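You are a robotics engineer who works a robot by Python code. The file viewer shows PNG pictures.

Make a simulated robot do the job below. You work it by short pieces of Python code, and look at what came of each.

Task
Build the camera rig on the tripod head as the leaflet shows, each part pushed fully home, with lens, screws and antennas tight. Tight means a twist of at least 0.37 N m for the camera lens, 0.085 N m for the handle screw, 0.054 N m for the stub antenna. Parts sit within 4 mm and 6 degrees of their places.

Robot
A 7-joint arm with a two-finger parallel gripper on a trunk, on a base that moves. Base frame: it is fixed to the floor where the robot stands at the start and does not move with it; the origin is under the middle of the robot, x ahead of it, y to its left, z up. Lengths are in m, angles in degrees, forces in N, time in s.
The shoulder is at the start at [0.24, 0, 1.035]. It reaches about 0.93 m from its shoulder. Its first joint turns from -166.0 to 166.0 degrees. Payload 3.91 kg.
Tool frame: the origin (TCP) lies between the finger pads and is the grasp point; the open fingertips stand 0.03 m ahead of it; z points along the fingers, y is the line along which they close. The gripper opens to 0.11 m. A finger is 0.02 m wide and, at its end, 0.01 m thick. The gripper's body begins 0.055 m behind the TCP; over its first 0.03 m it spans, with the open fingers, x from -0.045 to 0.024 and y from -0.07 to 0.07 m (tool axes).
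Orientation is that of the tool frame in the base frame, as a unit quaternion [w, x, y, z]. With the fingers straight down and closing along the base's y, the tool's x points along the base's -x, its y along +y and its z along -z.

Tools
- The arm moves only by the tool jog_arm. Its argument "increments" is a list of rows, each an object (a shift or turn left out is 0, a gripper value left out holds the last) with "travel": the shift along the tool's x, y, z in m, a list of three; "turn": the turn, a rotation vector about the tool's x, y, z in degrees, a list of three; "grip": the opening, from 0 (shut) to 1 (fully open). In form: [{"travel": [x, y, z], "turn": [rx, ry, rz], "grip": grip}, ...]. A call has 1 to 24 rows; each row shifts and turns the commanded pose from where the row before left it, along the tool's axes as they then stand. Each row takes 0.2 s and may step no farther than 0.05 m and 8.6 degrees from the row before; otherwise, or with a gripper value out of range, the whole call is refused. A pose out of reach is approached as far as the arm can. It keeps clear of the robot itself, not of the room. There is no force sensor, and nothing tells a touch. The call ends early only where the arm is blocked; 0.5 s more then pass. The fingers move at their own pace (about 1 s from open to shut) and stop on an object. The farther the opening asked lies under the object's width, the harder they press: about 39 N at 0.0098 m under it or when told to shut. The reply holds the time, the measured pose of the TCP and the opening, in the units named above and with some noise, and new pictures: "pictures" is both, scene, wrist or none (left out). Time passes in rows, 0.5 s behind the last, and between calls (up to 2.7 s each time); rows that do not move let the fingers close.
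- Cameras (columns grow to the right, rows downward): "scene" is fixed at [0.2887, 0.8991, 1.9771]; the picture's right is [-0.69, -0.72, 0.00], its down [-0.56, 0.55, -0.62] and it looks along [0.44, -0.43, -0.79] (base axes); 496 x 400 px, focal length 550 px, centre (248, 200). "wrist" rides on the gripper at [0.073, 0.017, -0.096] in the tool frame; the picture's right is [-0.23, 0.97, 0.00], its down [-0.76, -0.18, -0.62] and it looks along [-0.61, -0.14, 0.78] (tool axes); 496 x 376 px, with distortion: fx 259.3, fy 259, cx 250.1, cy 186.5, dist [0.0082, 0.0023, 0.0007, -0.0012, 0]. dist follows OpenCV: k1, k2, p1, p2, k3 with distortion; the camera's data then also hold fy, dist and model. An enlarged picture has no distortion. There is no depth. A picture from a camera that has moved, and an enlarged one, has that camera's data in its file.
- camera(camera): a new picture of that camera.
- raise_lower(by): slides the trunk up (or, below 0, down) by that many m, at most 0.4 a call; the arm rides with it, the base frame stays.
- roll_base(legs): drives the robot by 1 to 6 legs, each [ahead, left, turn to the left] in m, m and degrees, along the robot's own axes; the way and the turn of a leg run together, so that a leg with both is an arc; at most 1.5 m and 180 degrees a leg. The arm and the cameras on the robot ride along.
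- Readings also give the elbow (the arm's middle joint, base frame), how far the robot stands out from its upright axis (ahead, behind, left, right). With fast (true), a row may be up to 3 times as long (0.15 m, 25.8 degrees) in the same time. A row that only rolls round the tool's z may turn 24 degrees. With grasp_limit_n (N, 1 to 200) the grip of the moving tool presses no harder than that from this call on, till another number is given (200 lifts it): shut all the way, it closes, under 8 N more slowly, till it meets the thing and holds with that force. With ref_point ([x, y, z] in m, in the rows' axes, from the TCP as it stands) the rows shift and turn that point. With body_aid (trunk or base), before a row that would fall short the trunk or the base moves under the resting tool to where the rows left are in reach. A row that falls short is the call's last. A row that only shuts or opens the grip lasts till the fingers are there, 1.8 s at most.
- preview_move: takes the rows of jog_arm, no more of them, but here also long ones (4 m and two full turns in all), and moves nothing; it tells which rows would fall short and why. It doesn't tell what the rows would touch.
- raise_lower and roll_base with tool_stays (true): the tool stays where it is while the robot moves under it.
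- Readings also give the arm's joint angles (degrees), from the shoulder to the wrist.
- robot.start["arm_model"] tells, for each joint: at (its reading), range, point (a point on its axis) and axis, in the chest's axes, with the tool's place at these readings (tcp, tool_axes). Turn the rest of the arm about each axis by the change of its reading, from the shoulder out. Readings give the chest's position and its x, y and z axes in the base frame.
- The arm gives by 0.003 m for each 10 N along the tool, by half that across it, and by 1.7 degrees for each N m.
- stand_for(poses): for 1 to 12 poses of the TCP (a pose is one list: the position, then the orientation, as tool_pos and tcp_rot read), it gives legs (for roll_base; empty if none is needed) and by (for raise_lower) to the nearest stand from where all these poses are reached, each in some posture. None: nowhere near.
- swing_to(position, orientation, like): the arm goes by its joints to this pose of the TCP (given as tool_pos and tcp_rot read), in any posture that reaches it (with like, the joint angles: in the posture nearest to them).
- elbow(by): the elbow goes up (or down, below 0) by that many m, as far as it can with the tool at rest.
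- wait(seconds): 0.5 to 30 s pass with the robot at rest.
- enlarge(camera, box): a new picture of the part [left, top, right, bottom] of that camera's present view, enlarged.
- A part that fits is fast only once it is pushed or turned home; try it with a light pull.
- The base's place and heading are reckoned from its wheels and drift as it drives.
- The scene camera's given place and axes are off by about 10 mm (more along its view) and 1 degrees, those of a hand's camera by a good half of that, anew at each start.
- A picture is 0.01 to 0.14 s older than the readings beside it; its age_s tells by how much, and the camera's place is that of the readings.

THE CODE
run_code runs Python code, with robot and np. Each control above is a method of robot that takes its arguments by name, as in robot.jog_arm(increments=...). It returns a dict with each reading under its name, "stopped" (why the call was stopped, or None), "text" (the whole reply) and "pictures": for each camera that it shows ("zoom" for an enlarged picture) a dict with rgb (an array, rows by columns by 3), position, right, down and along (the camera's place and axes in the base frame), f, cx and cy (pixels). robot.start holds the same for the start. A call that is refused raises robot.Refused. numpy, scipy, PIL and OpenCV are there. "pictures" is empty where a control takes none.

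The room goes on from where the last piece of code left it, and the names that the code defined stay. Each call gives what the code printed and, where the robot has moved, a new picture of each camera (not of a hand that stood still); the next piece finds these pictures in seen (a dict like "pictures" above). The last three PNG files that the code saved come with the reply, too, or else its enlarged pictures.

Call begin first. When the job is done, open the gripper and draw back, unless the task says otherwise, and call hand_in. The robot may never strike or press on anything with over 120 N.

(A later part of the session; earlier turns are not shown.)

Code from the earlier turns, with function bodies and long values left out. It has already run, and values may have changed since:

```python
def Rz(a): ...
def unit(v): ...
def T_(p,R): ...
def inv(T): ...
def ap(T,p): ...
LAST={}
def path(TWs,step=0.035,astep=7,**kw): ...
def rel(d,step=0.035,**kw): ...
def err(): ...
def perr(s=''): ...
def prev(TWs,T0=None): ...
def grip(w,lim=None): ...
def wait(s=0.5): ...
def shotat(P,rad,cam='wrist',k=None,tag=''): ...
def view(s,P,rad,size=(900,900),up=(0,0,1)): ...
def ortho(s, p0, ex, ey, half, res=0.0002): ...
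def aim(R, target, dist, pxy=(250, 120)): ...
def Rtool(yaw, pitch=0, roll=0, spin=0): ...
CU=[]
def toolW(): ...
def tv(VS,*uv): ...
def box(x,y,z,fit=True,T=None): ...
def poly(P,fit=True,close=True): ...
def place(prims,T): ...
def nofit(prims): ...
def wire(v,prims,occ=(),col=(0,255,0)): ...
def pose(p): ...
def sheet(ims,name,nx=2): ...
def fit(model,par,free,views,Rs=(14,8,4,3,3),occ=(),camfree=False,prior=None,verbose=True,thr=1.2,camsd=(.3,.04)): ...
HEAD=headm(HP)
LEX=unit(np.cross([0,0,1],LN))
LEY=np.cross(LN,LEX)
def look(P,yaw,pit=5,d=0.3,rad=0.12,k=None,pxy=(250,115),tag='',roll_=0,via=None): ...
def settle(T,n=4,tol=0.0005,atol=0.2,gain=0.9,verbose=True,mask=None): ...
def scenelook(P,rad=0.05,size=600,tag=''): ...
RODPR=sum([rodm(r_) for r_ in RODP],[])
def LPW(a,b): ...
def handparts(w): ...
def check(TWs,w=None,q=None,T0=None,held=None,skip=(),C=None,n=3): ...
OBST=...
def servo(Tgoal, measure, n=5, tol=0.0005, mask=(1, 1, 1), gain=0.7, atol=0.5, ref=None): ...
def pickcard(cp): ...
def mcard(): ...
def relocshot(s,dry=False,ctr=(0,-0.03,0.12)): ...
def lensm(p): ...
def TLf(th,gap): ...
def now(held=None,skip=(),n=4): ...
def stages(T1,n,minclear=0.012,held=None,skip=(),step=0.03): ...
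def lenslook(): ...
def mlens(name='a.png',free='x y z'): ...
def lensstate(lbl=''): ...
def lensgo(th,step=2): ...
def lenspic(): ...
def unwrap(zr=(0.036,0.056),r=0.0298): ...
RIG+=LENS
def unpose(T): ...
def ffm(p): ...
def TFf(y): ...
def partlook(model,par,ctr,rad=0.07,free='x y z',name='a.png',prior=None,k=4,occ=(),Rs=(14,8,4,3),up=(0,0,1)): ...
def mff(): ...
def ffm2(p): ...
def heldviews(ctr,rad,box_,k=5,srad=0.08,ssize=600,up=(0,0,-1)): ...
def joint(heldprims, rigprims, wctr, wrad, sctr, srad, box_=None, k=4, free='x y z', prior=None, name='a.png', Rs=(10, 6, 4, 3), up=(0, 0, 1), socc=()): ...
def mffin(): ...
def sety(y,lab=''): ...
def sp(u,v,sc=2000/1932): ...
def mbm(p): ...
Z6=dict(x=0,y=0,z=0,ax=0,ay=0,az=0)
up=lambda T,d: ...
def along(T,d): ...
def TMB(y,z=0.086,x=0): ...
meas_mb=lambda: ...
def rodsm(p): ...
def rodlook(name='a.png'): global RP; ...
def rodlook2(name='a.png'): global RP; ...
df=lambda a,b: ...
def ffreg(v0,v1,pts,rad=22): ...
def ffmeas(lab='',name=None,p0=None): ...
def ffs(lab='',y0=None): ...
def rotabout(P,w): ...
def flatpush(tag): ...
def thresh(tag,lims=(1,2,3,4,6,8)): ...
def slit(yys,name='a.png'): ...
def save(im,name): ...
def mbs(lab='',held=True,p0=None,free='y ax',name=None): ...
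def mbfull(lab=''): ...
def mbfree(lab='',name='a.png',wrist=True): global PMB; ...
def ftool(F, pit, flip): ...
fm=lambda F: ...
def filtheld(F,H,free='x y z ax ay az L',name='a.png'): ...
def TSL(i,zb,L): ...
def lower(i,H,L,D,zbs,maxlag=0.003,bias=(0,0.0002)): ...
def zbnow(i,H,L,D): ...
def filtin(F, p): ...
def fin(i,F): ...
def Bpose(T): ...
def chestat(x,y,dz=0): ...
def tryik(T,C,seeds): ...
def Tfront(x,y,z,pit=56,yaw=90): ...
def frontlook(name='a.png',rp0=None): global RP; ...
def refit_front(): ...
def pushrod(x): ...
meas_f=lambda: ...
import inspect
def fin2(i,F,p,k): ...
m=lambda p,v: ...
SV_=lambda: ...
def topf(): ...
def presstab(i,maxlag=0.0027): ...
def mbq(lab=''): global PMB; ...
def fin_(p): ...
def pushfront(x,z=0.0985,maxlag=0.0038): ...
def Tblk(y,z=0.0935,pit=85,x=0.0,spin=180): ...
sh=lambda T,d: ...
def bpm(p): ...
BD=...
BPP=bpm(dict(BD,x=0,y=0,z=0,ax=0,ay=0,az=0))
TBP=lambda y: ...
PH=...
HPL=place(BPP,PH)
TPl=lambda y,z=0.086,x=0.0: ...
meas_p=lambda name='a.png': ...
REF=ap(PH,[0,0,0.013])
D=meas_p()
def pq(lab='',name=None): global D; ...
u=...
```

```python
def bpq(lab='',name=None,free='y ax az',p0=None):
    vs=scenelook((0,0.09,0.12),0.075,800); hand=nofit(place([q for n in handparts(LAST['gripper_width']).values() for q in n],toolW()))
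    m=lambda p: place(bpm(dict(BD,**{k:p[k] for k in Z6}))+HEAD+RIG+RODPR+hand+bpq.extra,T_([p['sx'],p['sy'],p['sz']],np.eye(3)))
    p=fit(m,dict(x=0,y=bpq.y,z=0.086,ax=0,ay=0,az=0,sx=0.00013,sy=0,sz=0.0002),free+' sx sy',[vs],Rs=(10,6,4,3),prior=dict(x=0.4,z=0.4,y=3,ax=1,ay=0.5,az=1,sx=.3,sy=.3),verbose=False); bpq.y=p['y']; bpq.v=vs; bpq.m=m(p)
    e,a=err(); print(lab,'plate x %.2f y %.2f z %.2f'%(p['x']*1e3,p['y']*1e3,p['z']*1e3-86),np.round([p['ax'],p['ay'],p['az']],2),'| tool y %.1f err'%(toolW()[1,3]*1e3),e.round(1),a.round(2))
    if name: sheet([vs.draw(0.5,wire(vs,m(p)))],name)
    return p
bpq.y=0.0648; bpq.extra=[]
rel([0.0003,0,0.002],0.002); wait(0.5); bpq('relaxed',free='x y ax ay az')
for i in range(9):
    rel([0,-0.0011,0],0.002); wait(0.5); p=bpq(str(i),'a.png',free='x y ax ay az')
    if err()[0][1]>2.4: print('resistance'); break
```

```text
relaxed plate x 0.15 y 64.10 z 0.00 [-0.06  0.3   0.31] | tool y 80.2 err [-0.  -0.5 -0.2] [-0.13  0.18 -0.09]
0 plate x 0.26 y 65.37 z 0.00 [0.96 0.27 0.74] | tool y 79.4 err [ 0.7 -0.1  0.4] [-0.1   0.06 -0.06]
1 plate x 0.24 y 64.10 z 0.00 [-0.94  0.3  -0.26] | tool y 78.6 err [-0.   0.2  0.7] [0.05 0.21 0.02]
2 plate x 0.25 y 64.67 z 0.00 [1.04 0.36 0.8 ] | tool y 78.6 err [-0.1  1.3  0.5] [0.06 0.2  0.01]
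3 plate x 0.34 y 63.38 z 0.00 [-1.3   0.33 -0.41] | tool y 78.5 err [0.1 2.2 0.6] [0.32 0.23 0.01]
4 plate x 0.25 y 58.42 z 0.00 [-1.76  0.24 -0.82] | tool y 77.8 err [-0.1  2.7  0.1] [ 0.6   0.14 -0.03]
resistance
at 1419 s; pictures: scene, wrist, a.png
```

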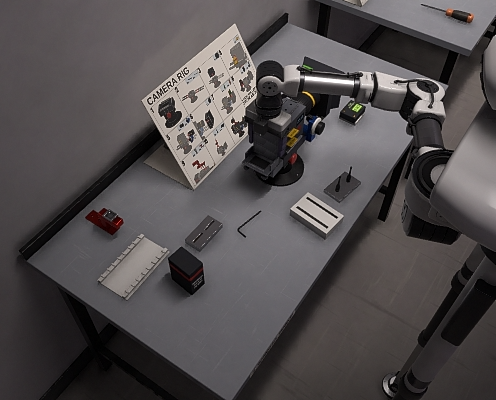

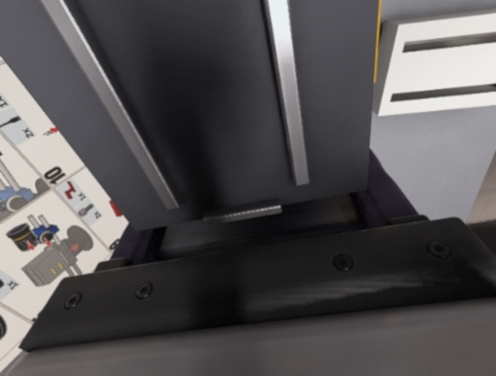

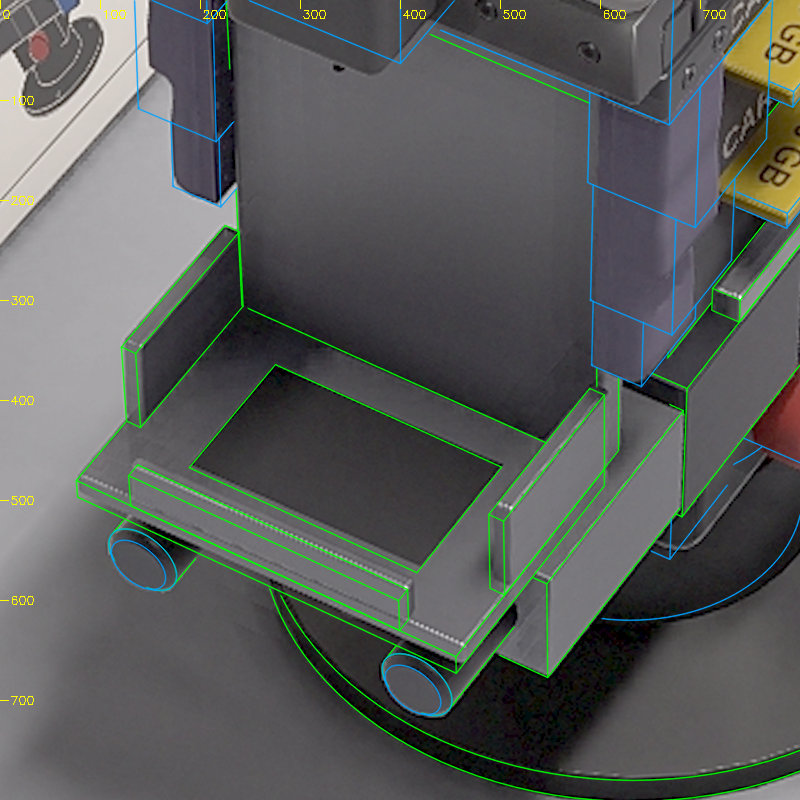

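```python
rel([0,0.002,0],0.002); wait(0.5); perr()
grip(0.086); grip(0.10); rel([0,0.0,0.02],0.01); rel([0,0,0.07],0.02)
OBST['plate']=place(BPP,TBP(0.06))
T=aim(Rtool(0,20),np.array([-0.03,0.075,0.11]),0.26,(250,100)); c=check([T_([-0.05,0.09,0.30],Rtool(45,5)),T],0.10)
if c>0.02:
    path([T_([-0.05,0.09,0.30],Rtool(45,5)),T]); wait(0.5)
    s=shotat(np.array([-0.02,0.085,0.115]),0.075,k=5); vw=view(s,[-0.02,0.085,0.115],0.065,(1000,900)); vs=scenelook((0,0.09,0.12),0.075,900)
    mm_=lambda p,v: bpm(dict(BD,**{k:p[k] for k in Z6}))+HEAD+RIG+RODPR
    PBP=fit(mm_,dict(x=0,y=0.060,z=0.086,ax=0,ay=0,az=0),'x y z ax ay az',[vw,vs],Rs=(8,5,4,3,3),camfree=True,camsd=(0.8,0.06))
    sheet([v.draw(0.5,wire(v,mm_(PBP,v))) for v in (vw,vs)],'a.png'); sheet([vw.draw(0.5)],'b.png')
```

```text
pos [0.0001 0.0786 0.1793] err mm [-0.3  1.5  0.6] deg [0.3  0.25 0.09] w 0.0799 J [70, 84, -86, 103, 85, -95, -58]
  -> [-0.05  0.09  0.3 ] [77, 89, -75, 114, 96, -99, -8] margin 15 | fingers-body 25; fingers-plate 29; fingers-cards 69
  -> [-0.086  0.078  0.243] [91, 80, -81, 132, 76, -87, 38] margin 15 | fingers-body 16; fingers-cards 37; fingers-plate 43
at 1424 s; pictures: scene, wrist
```

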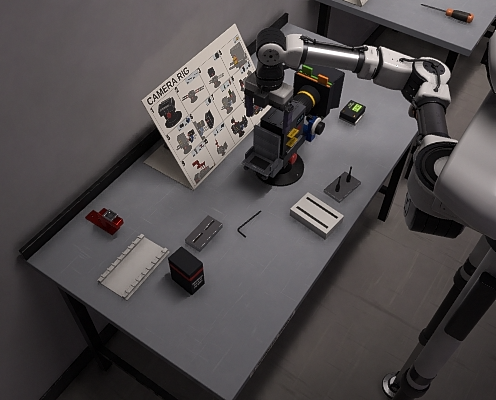

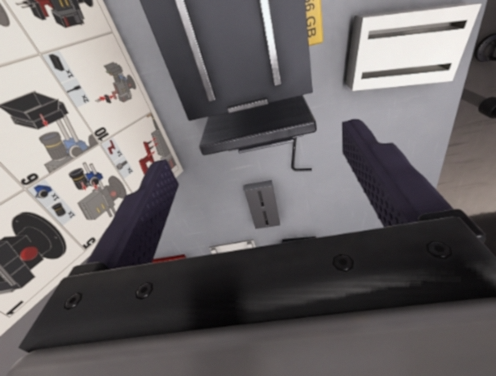

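```python
def sideview(name='a.png',y=0.06):
    global PBP
    T=T_([-0.085,y-0.017,0.275],Rtool(0,8)); w1=T_([-0.06,0.09,0.33],Rtool(20,5)); c=check([w1,T],LAST['gripper_width'])
    if c<0.02: return
    path([w1,T]); wait(0.5)
    s=shotat(np.array([-0.02,0.085,0.115]),0.075,k=5); vw=view(s,[-0.02,0.085,0.115],0.065,(1000,900)); vs=scenelook((0,0.09,0.12),0.075,900)
    mm_=lambda p,v: bpm(dict(BD,**{k:p[k] for k in Z6}))+HEAD+RIG+RODPR+bpq.extra
    PBP=fit(mm_,dict(x=0,y=0.060,z=0.086,ax=0,ay=0,az=0),'x y z ax ay az',[vw,vs],Rs=(8,5,4,3,3),camfree=True,camsd=(0.8,0.06))
    sheet([v.draw(0.5,wire(v,mm_(PBP,v))) for v in (vw,vs)],name); sheet([view(s,[-0.04,0.065,0.11],0.03,(900,900)).draw(0.5)],'b.png')
sideview()
```

```text
-> [-0.06  0.09  0.33] [78, 93, -73, 115, 98, -100, 18] margin 15 | fingers-body 26; fingers-plate 30; fingers-cards 69
  -> [-0.085  0.043  0.275] [88, 88, -78, 121, 90, -94, 32] margin 17 | fingers-body 42; fingers-plate 47; fingers-cards 66
fit n [839, 698] med px 0.91 x=0.07(0.06) y=60.75(0.05) z=85.67(0.10) ax=0.51(0.06) ay=0.15(0.05) az=0.19(0.04)
at 1428 s; pictures: scene, wrist, a.png, b.png
```

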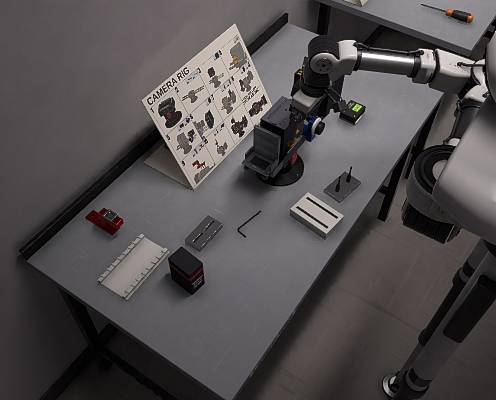

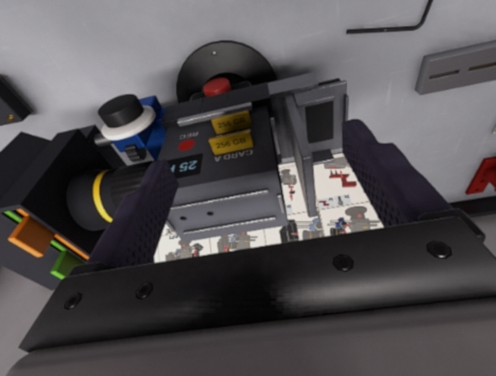

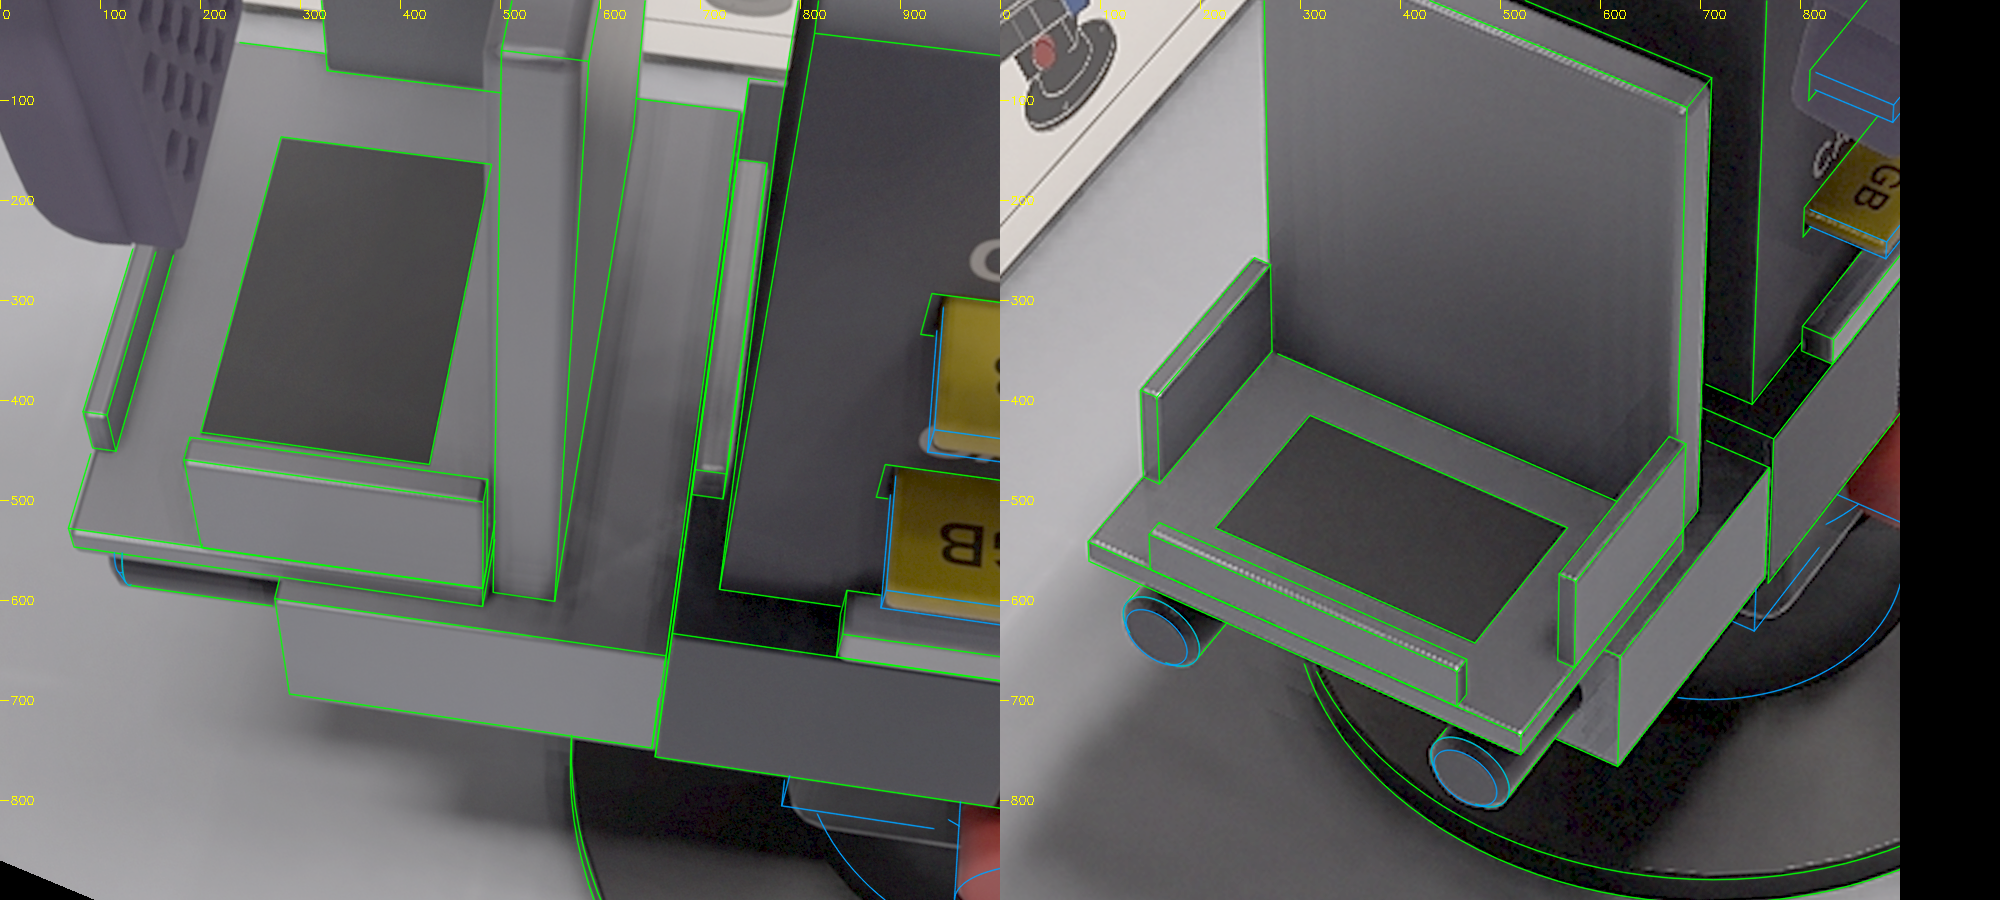

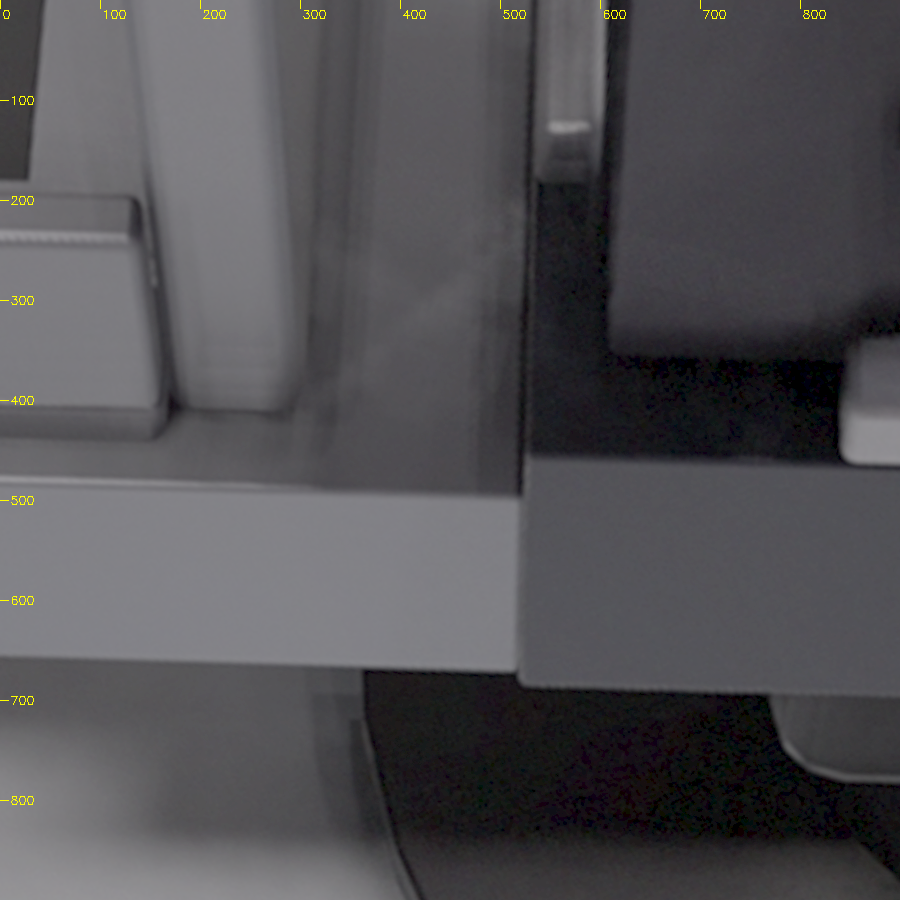

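```python
def Trear(x,y,z,pit=-35):
    R=Rtool(90,pit); return T_(np.array([x,y,z])-R@np.array([0.01,0,0.03]),R)
def pushrear(x,y0,z,maxlag=0.004,pit=-35,watch=None):
    T0=Trear(x,y0+0.006,z,pit); path([Trear(x,y0+0.016,z,pit),T0],0.008,3); wait(0.5); settle(T0,3,0.0008,0.5); e0=err()[0][1]/1e3
    rel([0,-0.003,0],0.002)
    for i in range(12):
        rel([0,-0.0012,0],0.002); wait(0.5); lag=err()[0][1]/1e3-e0; print('   tip',(ap(toolW(),[0.01,0,0.03])*1e3).round(1),'lag %.1f'%(lag*1e3))
        if watch: watch()
        if lag>maxlag: break
    rel([0,0.007,0],0.002); rel([0,0.012,0],0.004)
grip(0.0)
way=[T_([-0.06,0.12,0.33],Rtool(30,0)),Trear(0,0.19,0.26,-15),Trear(0,0.17,0.16),Trear(0,0.155,0.118)]
c=check(way+[Trear(0,0.1385,0.118)],0.0,n=4); print(prev(way)[:80])
def bpy():
    vs=scenelook((0,0.09,0.12),0.075,800); hand=nofit(place([q for n in handparts(LAST['gripper_width']).values() for q in n],toolW()))
    m=lambda p: bpm(dict(BD,**{k:p[k] for k in Z6}))+nofit(HEAD+RIG+RODPR+bpq.extra)+hand
    p=fit(m,dict(x=0,y=0.0603,z=0.086,ax=0,ay=0,az=0),'x y ax ay az',[vs],Rs=(5,4,3,3),prior=dict(x=0.4,y=1,ax=0.6,ay=0.5,az=0.5),verbose=False); bpy.v=vs; bpy.m=m(p)
    print('        plate x %.2f y %.2f'%(p['x']*1e3,p['y']*1e3),np.round([p['ax'],p['ay'],p['az']],2))
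path(way); bpy(); pushrear(0.0,0.1366,0.118,0.0045,watch=bpy); wait(0.5); bpy(); sheet([bpy.v.draw(0.5,wire(bpy.v,bpy.m))],'a.png')
```

```text
-> [-0.06  0.12  0.33] [74, 99, -76, 114, 104, -99, 12] margin 16 | fingers-body 46; fingers-plate 51; arm-body 162; arm-plate 168
  -> [0.    0.207 0.286] [52, 101, -86, 107, 93, -103, -35] margin 12 | arm-plate 203; arm-body 206; arm-cards 245; arm-matte 247
  -> [0.    0.195 0.179] [42, 98, -105, 107, 78, -105, -27] margin 10 | fingers-plate 47; arm-body 149; arm-plate 149; arm-cards 183
  -> [0.    0.18  0.137] [43, 95, -109, 106, 74, -102, -27] margin 11 | fingers-plate 18; fingers-rods 28; body-plate 89; arm-body 121
  -> [0.    0.164 0.137] [45, 96, -109, 106, 73, -101, -29] margin 14 | fingers-plate 2; fingers-rods 19; cam-plate 71; body-plate 79
every row is in reach
        plate x 0.10 y 60.74 [0.28 0.07 0.23]
settled 3 [-0.16 -0.42 -0.47] [-0.14 -0.06  0.08]
   tip [  1.4 138.1 117.8] lag -0.8
        plate x 0.10 y 60.54 [0.12 0.13 0.22]
   tip [  1.  136.7 117.8] lag -0.9
        plate x 0.18 y 60.30 [-0.    0.12  0.23]
   tip [  1.3 136.5 117.2] lag -0.0
        plate x 0.19 y 60.32 [0.04 0.13 0.25]
   tip [  0.8 136.6 117.5] lag 1.3
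        plate x 0.18 y 60.32 [0.02 0.08 0.19]
   tip [  0.7 137.  117.6] lag 2.8
        plate x 0.17 y 60.37 [0.14 0.1  0.19]
   tip [  0.8 136.4 117.6] lag 3.4
        plate x 0.15 y 60.45 [0.37 0.06 0.14]
   tip [  0.6 136.6 117.4] lag 4.7
        plate x 0.17 y 60.29 [0.28 0.02 0.1 ]
        plate x 0.16 y 60.42 [0.04 0.11 0.23]
at 1448 s; pictures: scene, wrist, a.png
```

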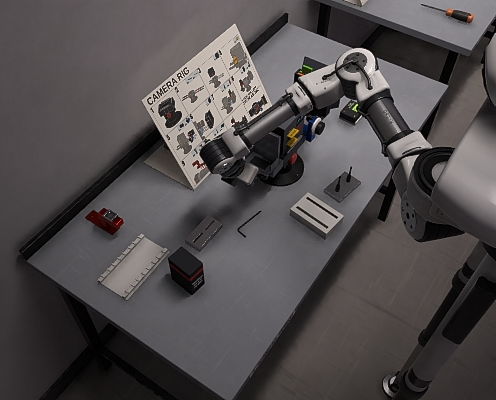

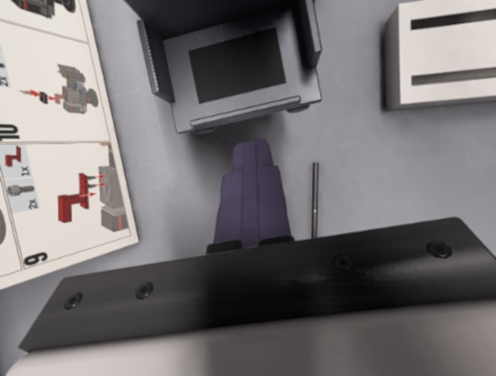

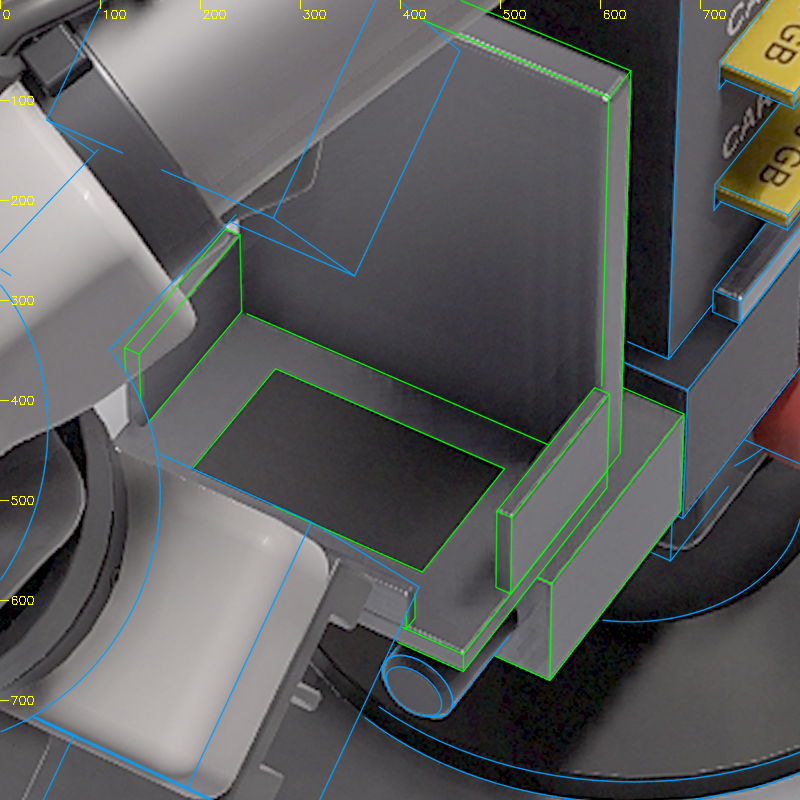

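```python
path([Trear(0,0.19,0.17),Trear(0,0.22,0.27,-15)]); grip(0.11)
PBt=np.array([-0.005,0.47,0.05]); BS=[]
path([T_([-0.03,0.33,0.32],Rtool(60,5))])
for y_,p_,d_ in ((70,15,0.30),(0,15,0.31),(-70,15,0.32)):
    T=aim(Rtool(y_,p_),PBt,d_,(250,115)); c=check([T],0.11)
    if c>0.03: BS.append(look(PBt,y_,p_,d_,0.085,k=5))
BV=[view(s_,PBt,0.08,(660,660)) for s_ in BS if s_ is not None]
sheet([v.draw(0.55) for v in BV]+[scenelook(PBt,0.08,660).draw(0.55)],'a.png')
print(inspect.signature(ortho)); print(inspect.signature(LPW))
```

```text
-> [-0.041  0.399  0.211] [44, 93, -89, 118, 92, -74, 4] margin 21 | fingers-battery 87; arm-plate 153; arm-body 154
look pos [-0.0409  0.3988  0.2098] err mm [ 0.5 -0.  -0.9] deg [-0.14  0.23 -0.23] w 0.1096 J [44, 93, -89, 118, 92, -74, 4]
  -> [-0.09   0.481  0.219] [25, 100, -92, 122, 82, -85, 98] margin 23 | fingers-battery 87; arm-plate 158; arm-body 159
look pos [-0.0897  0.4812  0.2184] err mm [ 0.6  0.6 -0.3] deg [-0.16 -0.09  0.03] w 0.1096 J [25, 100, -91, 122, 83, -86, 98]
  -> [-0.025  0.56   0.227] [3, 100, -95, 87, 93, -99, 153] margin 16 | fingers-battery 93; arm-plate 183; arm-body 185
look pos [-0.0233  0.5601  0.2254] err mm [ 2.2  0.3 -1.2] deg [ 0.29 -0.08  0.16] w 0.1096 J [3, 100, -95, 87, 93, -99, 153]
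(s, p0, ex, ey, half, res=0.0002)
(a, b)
at 1461 s; pictures: scene, wrist, a.png
```

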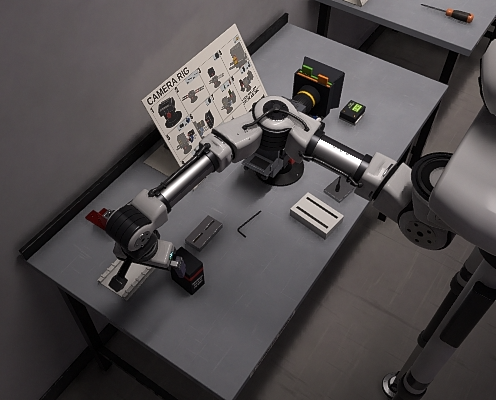

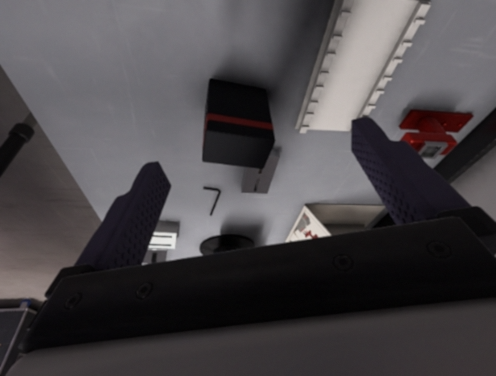

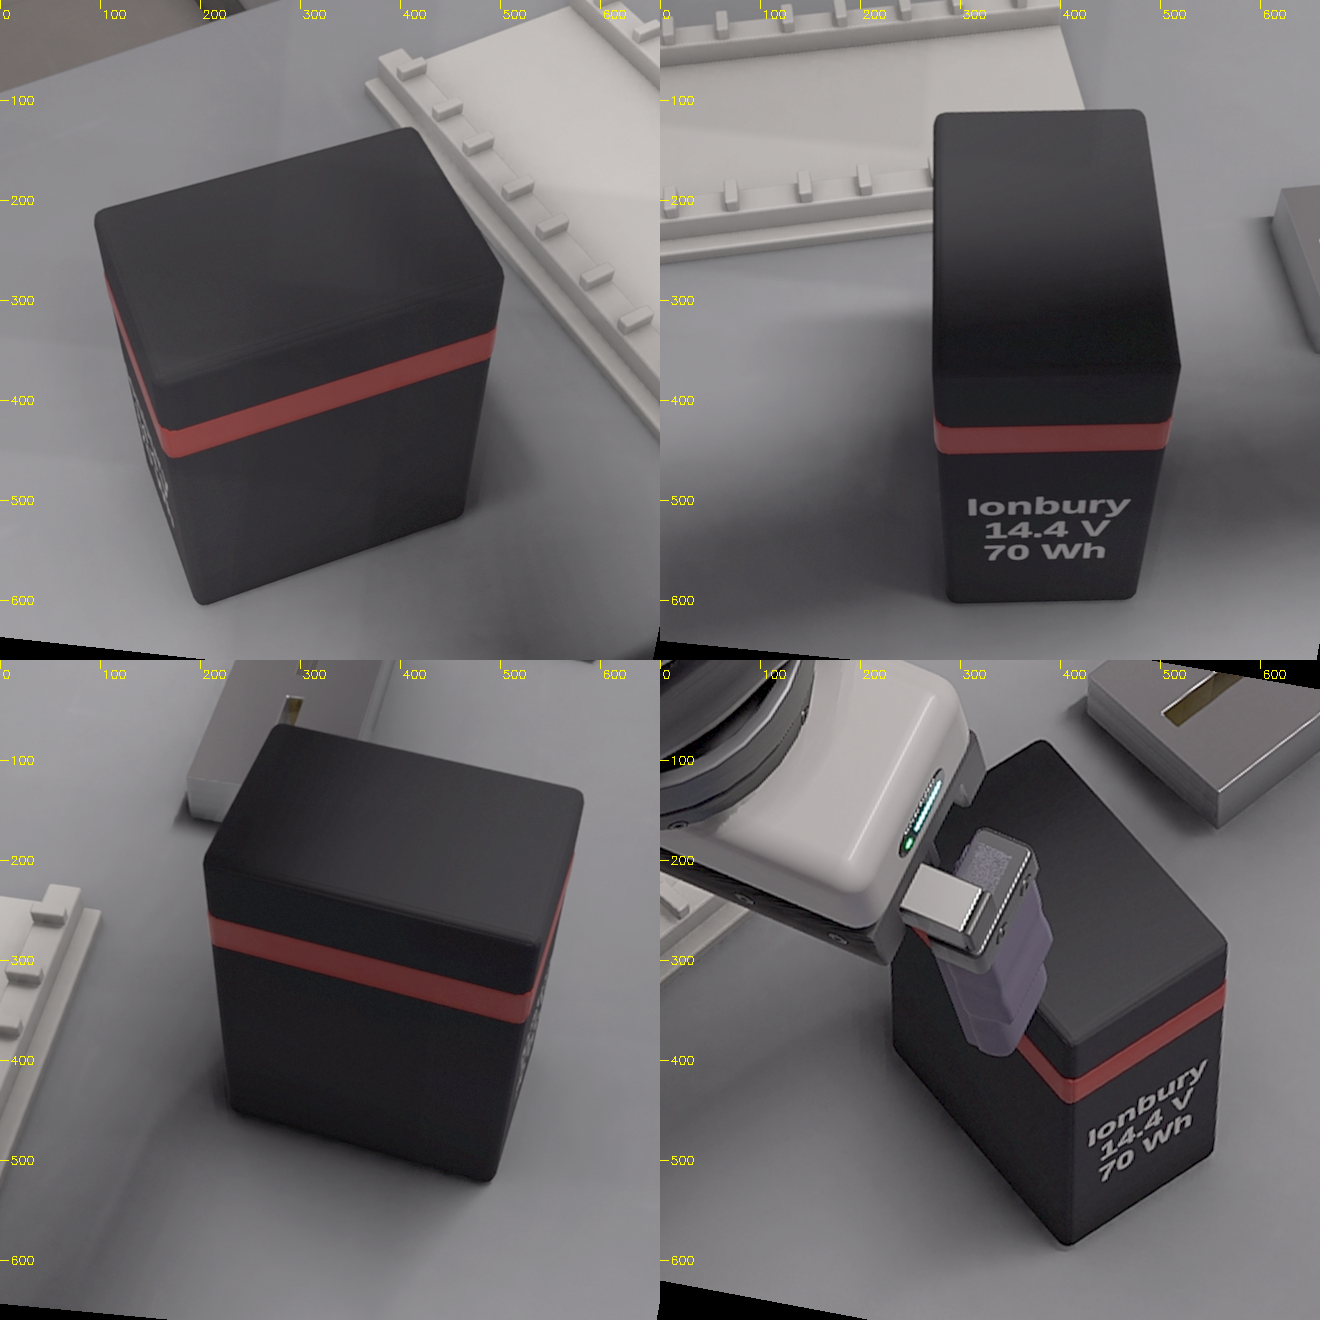

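```python
def btm(p):
    w,t,h=p['w']/2,p['t']/2,p['h']
    pr=[box((-w,w),(-t,t),(0,h))]
    for z in (p['s0'],p['s1']):
        e=0.0003; c=0.002
        pr+=[poly([[-w+c,sg*(t+e),z],[w-c,sg*(t+e),z]],close=False) for sg in (-1,1)]+[poly([[sg*(w+e),-t+c,z],[sg*(w+e),t-c,z]],close=False) for sg in (-1,1)]
    return place(pr,pose({k:p[k] for k in Z6}))
A_=tv(BV,(205,604),(476,598),None); B_=tv(BV,None,(290,602),(494,520)); Tt_=tv(BV,(95,212),(272,368),(540,285))
g=lambda r: r[0] if isinstance(r,tuple) else r
print(g(A_),g(B_),g(Tt_))
A_,B_=g(A_),g(B_); d=unit(np.r_[(B_-A_)[:2],0]); az=np.degrees(np.arctan2(d[1],d[0]))-90; c=(A_+B_)/2+Rz(az)@np.array([0.0375,0,0])
TD=dict(x=c[0],y=c[1],z=0,ax=0,ay=0,az=az,w=0.075,t=0.049,h=0.095,s0=0.07,s1=0.078)
sheet([v.draw(0.55,wire(v,btm(TD))) for v in BV],'a.png')
ims=[]
for s_ in CU:
    ims.append(view(s_,LPW(0,0) ,0.2,(10,10)).draw(1)) if False else None
print([ (s_['WB']@s_['tool'])[:3,3].round(3) for s_ in CU], LPW(0,0), LPW(0.1,0), LPW(0,0.1))
```

```text
[-0.0562  0.441   0.0015] [-0.0518  0.4868  0.0027] [-0.051   0.4874  0.0993]
[array([ 0.13 , -0.094,  0.235]), array([0.128, 0.114, 0.235]), array([0.17 , 0.113, 0.343]), array([ 0.171, -0.084,  0.338])] [ 0.2219 -0.0099  0.1303] [ 0.2213 -0.1099  0.1303] [ 0.272  -0.0102  0.2169]
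at 1461 s; pictures: a.png
```

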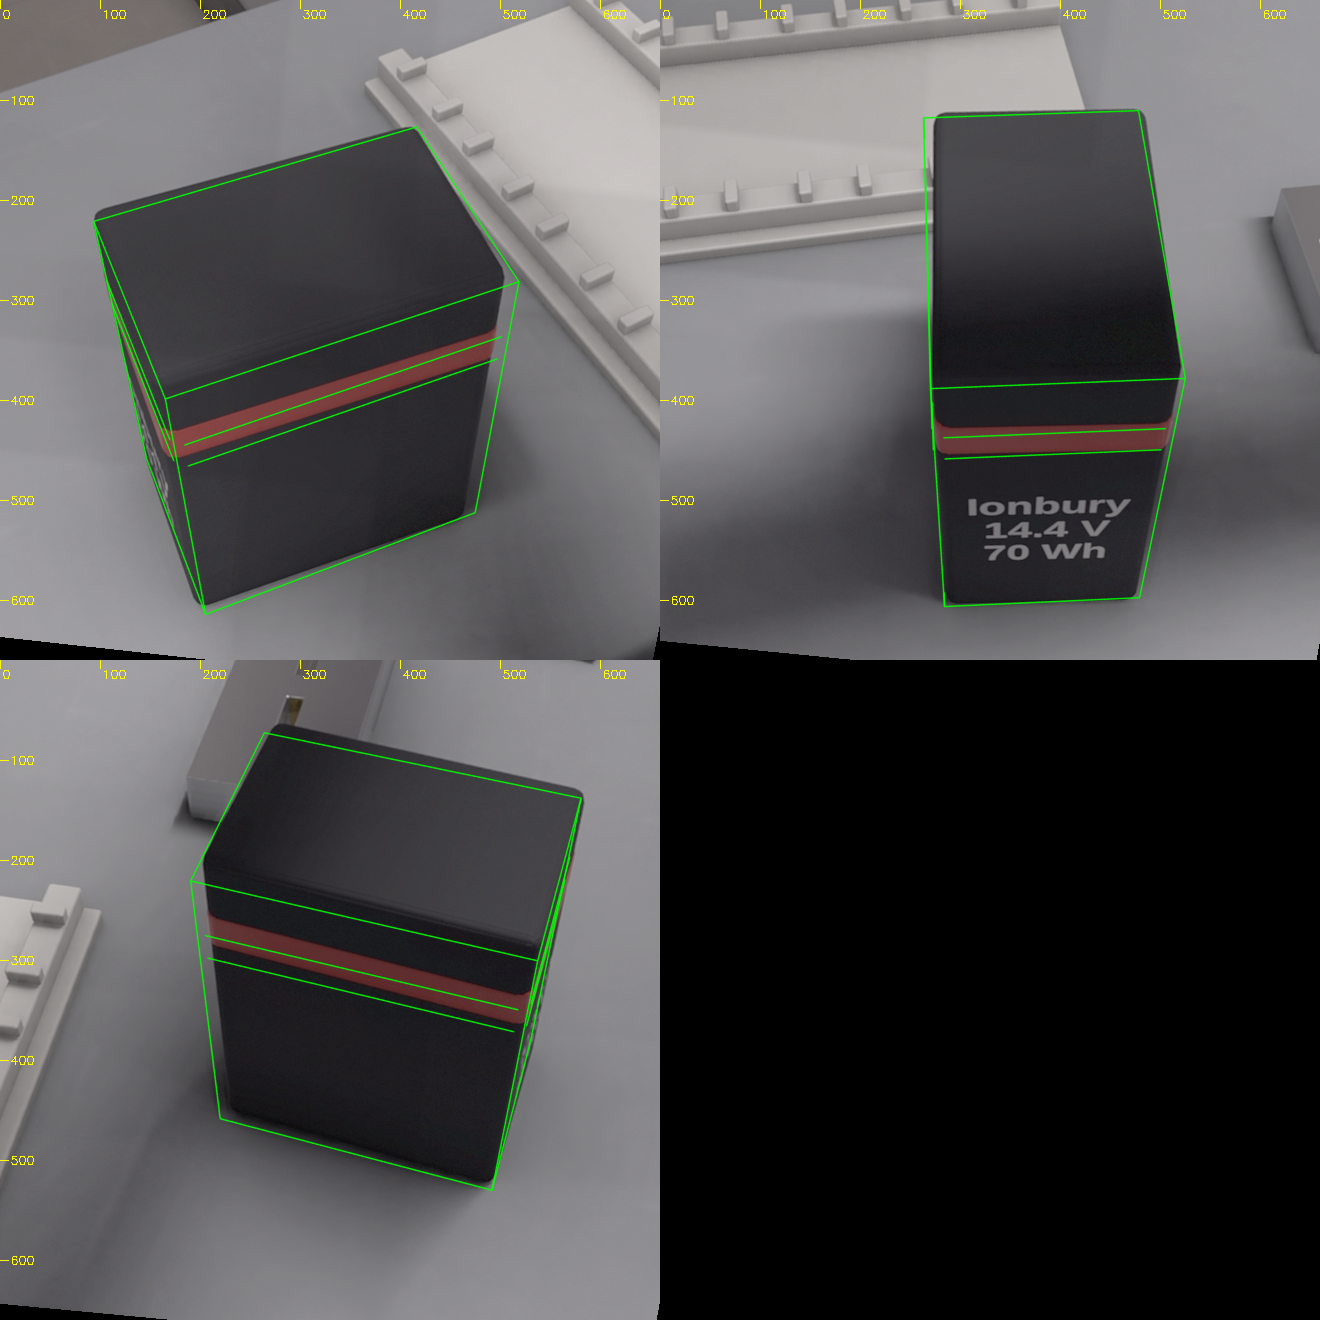

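```python
TD=dict(TD,h=0.099,w=0.072,t=0.047,s0=0.0725,s1=0.0825,az=TD['az']-1,x=TD['x']-0.002)
TD=fit(btm,TD,'x y az w t h s0 s1',BV,Rs=(12,8,5,4,3),camfree=True,camsd=(0.6,0.08))
sheet([v.draw(0.55,wire(v,btm(TD))) for v in BV],'a.png')
def leaf(i,a,b,ha,hb,res=0.00012):
    r=ortho(CU[i],LPW(a,b),LEX,LEY,(ha,hb),res); return r
try:
    r=leaf(0,0.105,-0.04,0.105,0.085); print(type(r),getattr(r,'shape',None))
    sheet([r if isinstance(r,np.ndarray) else r.draw(0.8)],'b.png')
    r=leaf(1,-0.105,-0.06,0.105,0.065); sheet([r if isinstance(r,np.ndarray) else r.draw(0.8)],'c.png')
except Exception as e: print('ERR',e)
```

```text
fit n [160, 123, 167] med px 0.40 x=-18.09(0.39) y=459.99(0.38) az=-6.86(0.11) w=73.10(0.14) t=47.04(0.13) h=98.00(0.24) s0=71.13(0.23) s1=80.84(0.23)
<class 'numpy.ndarray'> (1416, 1750, 3)
at 1461 s; pictures: a.png, b.png, c.png
```

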